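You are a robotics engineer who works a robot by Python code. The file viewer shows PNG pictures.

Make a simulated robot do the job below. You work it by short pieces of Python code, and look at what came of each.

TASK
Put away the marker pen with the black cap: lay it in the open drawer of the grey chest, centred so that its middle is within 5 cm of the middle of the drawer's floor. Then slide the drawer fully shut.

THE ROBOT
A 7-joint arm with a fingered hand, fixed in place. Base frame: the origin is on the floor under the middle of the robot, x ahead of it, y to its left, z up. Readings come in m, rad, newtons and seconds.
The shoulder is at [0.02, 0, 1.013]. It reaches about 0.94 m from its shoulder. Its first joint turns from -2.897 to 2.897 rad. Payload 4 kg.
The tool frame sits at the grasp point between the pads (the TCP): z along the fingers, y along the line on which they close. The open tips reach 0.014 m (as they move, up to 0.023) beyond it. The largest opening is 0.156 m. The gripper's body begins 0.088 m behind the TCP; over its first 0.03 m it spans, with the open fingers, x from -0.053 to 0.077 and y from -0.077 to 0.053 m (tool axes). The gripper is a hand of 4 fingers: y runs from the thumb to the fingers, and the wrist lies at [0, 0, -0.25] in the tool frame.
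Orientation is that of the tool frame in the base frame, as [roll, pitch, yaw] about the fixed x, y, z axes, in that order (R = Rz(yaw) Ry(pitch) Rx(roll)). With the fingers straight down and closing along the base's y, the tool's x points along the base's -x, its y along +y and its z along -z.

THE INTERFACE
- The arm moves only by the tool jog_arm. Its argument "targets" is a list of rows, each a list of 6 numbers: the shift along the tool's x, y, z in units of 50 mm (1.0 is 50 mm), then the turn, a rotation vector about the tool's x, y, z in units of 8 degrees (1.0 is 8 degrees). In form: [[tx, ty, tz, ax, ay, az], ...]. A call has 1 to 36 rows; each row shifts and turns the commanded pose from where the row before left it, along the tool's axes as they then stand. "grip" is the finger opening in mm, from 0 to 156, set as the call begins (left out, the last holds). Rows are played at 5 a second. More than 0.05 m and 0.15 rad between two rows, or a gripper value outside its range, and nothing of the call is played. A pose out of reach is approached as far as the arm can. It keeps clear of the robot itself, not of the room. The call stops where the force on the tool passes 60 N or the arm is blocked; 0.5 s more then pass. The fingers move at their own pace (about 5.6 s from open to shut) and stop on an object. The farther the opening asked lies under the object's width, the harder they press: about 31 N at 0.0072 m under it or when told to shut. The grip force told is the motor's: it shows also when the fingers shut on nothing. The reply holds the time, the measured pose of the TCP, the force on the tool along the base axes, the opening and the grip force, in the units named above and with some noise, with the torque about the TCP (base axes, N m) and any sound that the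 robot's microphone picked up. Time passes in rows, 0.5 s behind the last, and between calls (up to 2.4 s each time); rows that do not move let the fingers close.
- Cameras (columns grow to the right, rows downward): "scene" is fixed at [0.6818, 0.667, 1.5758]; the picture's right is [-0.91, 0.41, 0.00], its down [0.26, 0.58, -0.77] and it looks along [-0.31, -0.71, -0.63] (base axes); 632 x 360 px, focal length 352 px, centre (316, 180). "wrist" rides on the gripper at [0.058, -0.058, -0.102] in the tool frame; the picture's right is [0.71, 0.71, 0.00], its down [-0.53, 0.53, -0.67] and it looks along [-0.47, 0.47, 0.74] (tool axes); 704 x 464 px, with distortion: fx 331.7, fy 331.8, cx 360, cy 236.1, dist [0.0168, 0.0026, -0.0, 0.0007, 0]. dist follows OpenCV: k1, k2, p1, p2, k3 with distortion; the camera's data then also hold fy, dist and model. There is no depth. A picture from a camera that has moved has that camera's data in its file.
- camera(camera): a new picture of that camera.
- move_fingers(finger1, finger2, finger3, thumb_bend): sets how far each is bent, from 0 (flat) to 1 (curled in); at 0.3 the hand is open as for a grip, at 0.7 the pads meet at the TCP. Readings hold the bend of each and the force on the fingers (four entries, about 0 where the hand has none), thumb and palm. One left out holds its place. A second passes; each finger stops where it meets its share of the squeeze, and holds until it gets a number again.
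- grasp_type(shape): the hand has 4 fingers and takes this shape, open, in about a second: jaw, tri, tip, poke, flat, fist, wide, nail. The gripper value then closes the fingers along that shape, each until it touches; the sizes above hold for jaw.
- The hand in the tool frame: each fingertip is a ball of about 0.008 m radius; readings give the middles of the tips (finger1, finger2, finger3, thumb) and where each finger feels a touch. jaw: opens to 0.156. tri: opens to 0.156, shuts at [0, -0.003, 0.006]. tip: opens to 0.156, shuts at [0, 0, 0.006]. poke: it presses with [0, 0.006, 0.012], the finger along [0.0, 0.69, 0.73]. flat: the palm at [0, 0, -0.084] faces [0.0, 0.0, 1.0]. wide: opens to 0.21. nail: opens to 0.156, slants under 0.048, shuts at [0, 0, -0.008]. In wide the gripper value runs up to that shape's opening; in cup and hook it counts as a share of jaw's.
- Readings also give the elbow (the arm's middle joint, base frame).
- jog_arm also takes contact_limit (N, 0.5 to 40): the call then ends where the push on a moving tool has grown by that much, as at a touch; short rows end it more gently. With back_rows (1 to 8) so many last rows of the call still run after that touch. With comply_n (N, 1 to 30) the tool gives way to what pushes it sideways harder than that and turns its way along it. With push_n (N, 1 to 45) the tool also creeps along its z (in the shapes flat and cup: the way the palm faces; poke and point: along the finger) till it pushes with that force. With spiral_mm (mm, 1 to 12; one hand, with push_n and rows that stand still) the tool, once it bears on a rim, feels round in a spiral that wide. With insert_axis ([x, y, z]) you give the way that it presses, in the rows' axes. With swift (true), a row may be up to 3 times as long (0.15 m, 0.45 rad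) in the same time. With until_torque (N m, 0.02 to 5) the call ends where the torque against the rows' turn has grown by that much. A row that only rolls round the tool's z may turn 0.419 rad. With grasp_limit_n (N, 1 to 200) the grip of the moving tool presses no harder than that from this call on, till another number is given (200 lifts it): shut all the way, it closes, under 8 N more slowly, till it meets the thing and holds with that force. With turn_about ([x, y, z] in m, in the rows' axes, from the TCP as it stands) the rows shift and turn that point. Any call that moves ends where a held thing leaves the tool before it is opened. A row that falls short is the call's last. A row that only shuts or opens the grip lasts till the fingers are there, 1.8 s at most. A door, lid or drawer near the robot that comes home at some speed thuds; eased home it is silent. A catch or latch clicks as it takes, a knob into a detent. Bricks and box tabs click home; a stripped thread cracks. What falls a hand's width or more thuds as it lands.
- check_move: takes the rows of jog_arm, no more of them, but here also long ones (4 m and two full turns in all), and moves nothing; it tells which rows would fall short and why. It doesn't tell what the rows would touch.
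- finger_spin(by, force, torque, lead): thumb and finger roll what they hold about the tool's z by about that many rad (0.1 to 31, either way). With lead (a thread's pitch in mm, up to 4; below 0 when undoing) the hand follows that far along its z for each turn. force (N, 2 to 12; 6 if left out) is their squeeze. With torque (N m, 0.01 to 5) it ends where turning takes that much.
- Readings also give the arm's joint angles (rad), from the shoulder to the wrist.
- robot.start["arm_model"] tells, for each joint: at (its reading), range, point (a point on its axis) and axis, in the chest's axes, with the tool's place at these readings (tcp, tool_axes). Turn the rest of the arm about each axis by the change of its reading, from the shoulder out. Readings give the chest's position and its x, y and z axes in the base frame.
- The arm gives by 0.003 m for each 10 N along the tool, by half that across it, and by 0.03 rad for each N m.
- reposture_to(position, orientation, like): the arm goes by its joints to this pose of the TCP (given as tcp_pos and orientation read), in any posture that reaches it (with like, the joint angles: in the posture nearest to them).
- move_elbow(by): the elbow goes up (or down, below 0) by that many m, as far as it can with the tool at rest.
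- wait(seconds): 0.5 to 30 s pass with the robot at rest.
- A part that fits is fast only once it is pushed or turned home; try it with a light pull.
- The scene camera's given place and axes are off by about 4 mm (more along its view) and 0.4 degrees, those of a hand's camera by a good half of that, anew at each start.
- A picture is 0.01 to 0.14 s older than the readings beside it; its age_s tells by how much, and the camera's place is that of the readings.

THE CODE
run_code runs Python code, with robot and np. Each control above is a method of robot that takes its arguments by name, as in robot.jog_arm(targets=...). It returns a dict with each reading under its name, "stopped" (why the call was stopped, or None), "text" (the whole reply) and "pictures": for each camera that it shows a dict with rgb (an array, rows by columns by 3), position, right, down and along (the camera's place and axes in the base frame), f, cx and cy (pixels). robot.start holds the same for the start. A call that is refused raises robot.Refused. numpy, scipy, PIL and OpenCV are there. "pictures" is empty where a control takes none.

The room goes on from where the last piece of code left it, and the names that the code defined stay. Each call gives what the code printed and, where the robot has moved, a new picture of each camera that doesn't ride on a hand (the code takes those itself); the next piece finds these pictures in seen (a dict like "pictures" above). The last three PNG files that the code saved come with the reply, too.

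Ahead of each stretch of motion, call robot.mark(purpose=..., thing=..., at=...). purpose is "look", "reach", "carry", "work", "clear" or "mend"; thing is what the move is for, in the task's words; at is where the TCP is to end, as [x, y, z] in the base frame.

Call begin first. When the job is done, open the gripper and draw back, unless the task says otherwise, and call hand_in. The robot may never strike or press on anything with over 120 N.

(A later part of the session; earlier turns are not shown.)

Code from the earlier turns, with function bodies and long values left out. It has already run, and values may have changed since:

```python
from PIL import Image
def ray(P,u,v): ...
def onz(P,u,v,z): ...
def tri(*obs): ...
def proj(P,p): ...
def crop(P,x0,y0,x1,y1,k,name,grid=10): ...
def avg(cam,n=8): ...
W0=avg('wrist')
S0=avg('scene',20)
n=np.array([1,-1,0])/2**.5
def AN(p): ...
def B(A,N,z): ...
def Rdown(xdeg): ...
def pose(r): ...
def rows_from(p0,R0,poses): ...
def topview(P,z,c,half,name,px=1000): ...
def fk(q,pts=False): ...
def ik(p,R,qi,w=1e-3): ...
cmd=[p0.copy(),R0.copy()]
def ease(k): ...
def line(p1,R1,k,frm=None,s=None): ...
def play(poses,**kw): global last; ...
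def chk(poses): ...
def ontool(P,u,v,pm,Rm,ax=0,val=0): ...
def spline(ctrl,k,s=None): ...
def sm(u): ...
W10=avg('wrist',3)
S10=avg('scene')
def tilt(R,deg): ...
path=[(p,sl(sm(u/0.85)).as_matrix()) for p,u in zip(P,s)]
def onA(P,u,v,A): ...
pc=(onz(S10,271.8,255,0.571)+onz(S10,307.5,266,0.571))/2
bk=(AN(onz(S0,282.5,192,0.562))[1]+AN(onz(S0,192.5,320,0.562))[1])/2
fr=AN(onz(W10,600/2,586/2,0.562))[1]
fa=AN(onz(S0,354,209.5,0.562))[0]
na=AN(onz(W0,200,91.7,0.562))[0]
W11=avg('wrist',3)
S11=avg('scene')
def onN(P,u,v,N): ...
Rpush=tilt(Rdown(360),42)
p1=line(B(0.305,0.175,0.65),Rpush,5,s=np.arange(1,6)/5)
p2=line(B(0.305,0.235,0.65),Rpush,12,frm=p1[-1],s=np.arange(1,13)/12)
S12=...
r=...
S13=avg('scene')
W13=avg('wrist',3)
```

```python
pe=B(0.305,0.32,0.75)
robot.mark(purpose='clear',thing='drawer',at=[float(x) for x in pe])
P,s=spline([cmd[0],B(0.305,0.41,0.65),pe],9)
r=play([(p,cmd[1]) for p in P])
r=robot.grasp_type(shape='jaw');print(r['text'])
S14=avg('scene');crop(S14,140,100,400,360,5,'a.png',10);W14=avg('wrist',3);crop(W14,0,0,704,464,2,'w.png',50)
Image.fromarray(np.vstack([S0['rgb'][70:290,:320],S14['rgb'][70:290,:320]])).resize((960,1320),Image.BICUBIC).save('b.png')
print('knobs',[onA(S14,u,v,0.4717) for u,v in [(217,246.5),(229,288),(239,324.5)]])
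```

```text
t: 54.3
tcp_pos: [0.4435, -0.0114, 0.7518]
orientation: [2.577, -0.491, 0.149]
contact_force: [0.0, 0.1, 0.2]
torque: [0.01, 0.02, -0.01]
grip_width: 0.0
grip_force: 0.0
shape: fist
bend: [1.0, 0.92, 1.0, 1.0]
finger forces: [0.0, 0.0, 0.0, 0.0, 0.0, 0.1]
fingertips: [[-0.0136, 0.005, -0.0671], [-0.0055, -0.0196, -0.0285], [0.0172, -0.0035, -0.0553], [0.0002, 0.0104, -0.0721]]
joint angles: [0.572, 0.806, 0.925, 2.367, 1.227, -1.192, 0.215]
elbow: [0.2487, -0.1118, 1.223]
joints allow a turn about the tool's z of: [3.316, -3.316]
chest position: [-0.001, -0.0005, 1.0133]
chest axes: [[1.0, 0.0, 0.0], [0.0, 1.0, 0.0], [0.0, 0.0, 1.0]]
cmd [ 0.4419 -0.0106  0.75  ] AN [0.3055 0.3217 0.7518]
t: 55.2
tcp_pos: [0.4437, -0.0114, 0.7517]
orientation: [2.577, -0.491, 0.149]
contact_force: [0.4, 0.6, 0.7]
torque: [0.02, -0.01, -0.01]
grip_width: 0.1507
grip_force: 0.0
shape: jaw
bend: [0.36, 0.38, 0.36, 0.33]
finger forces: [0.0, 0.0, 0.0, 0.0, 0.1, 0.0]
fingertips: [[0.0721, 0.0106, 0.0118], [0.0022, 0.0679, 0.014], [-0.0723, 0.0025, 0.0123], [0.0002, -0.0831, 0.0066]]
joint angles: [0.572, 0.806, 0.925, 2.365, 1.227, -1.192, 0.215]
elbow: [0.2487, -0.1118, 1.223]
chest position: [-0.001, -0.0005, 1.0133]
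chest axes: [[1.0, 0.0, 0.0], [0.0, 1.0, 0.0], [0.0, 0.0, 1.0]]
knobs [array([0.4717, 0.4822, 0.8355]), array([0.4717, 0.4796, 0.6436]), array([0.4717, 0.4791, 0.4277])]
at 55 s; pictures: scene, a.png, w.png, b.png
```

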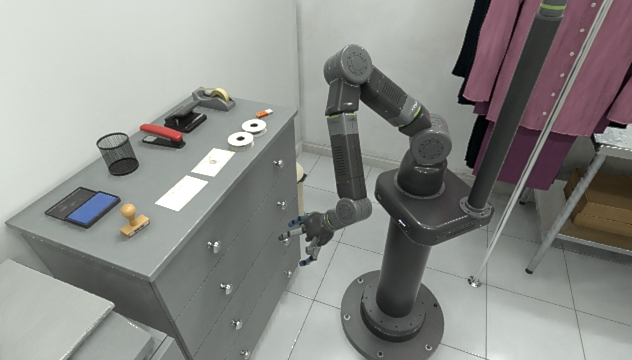

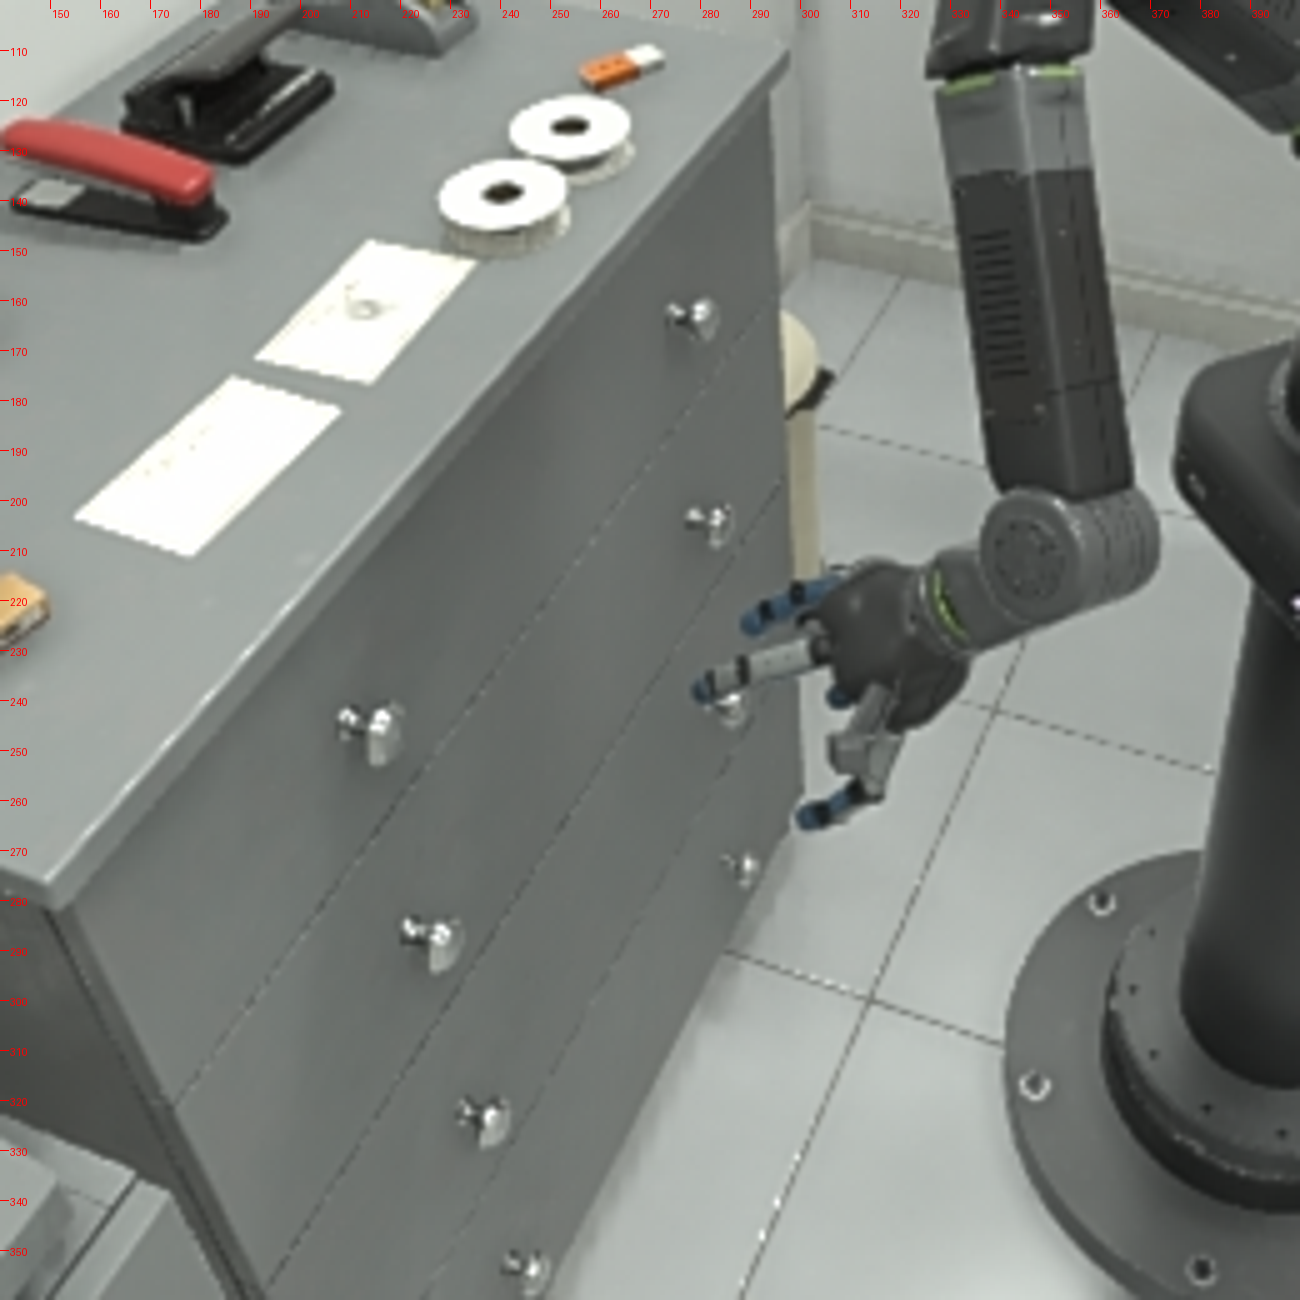

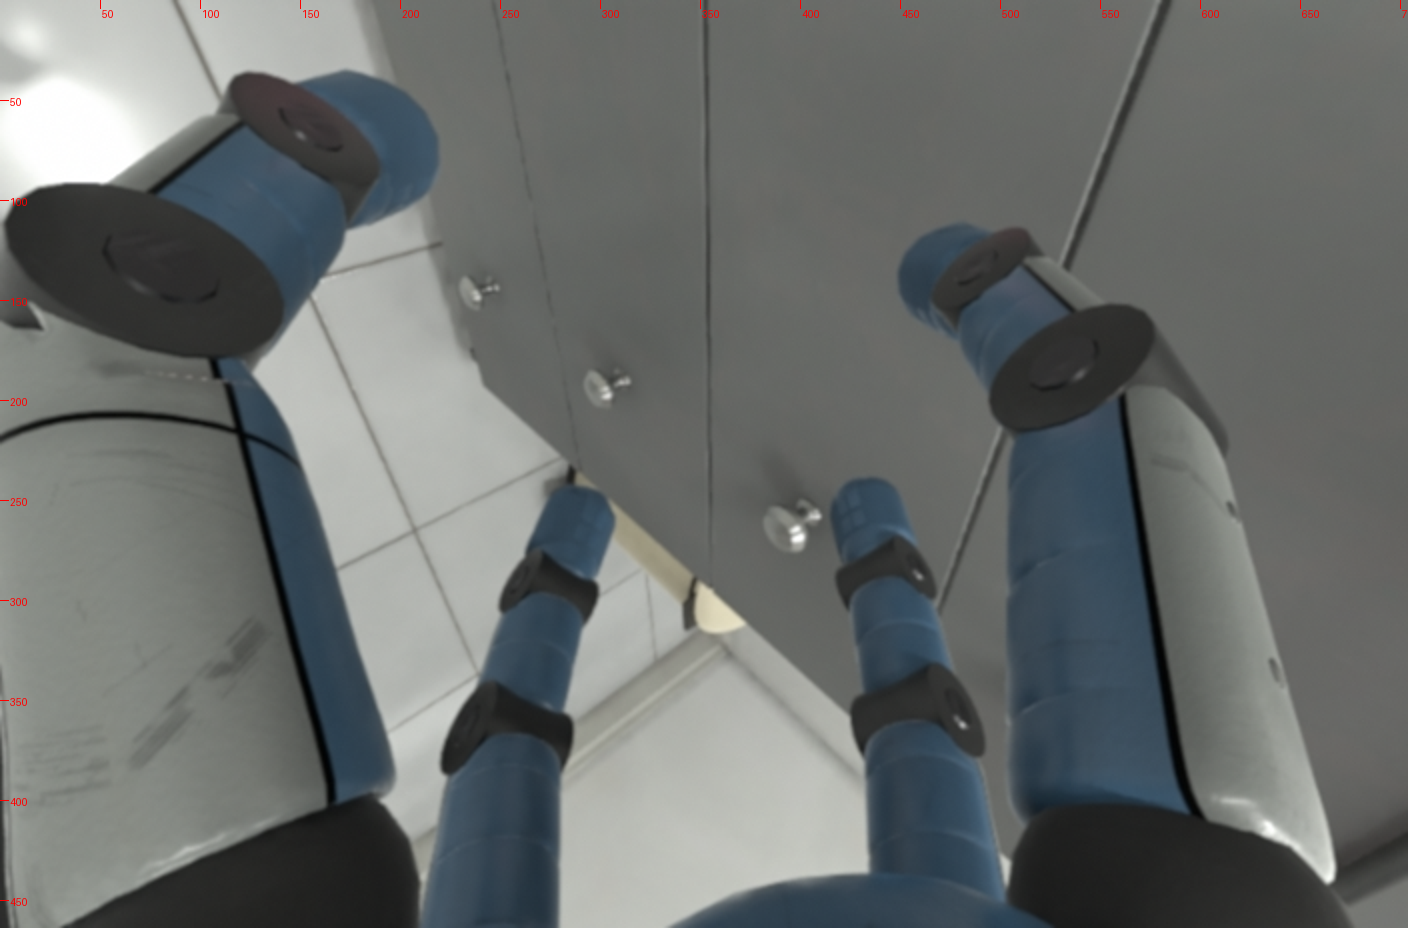

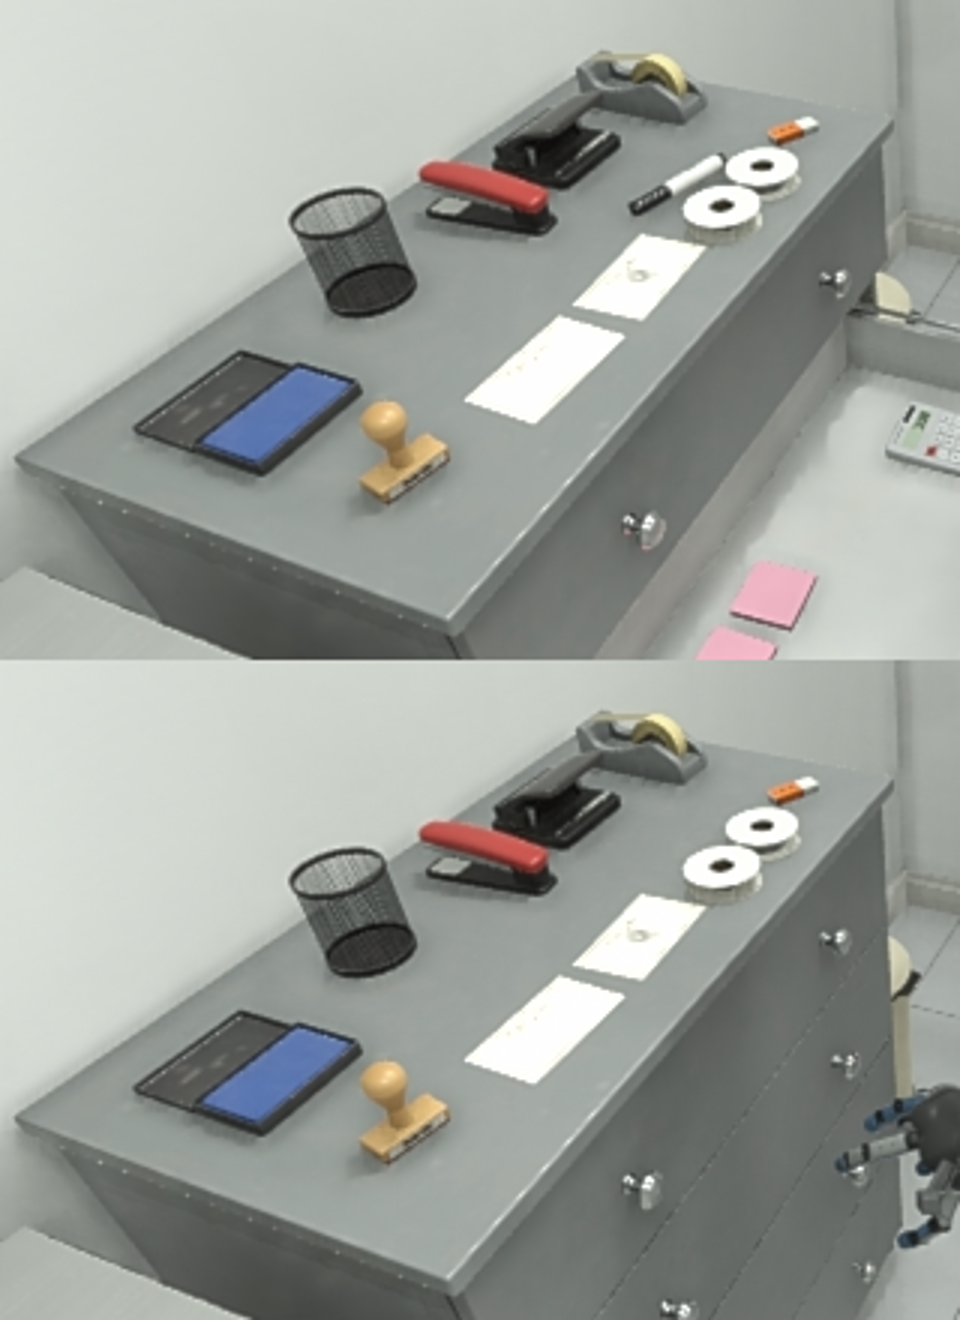

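Request:
hand_in()

```text
Handed in.
```

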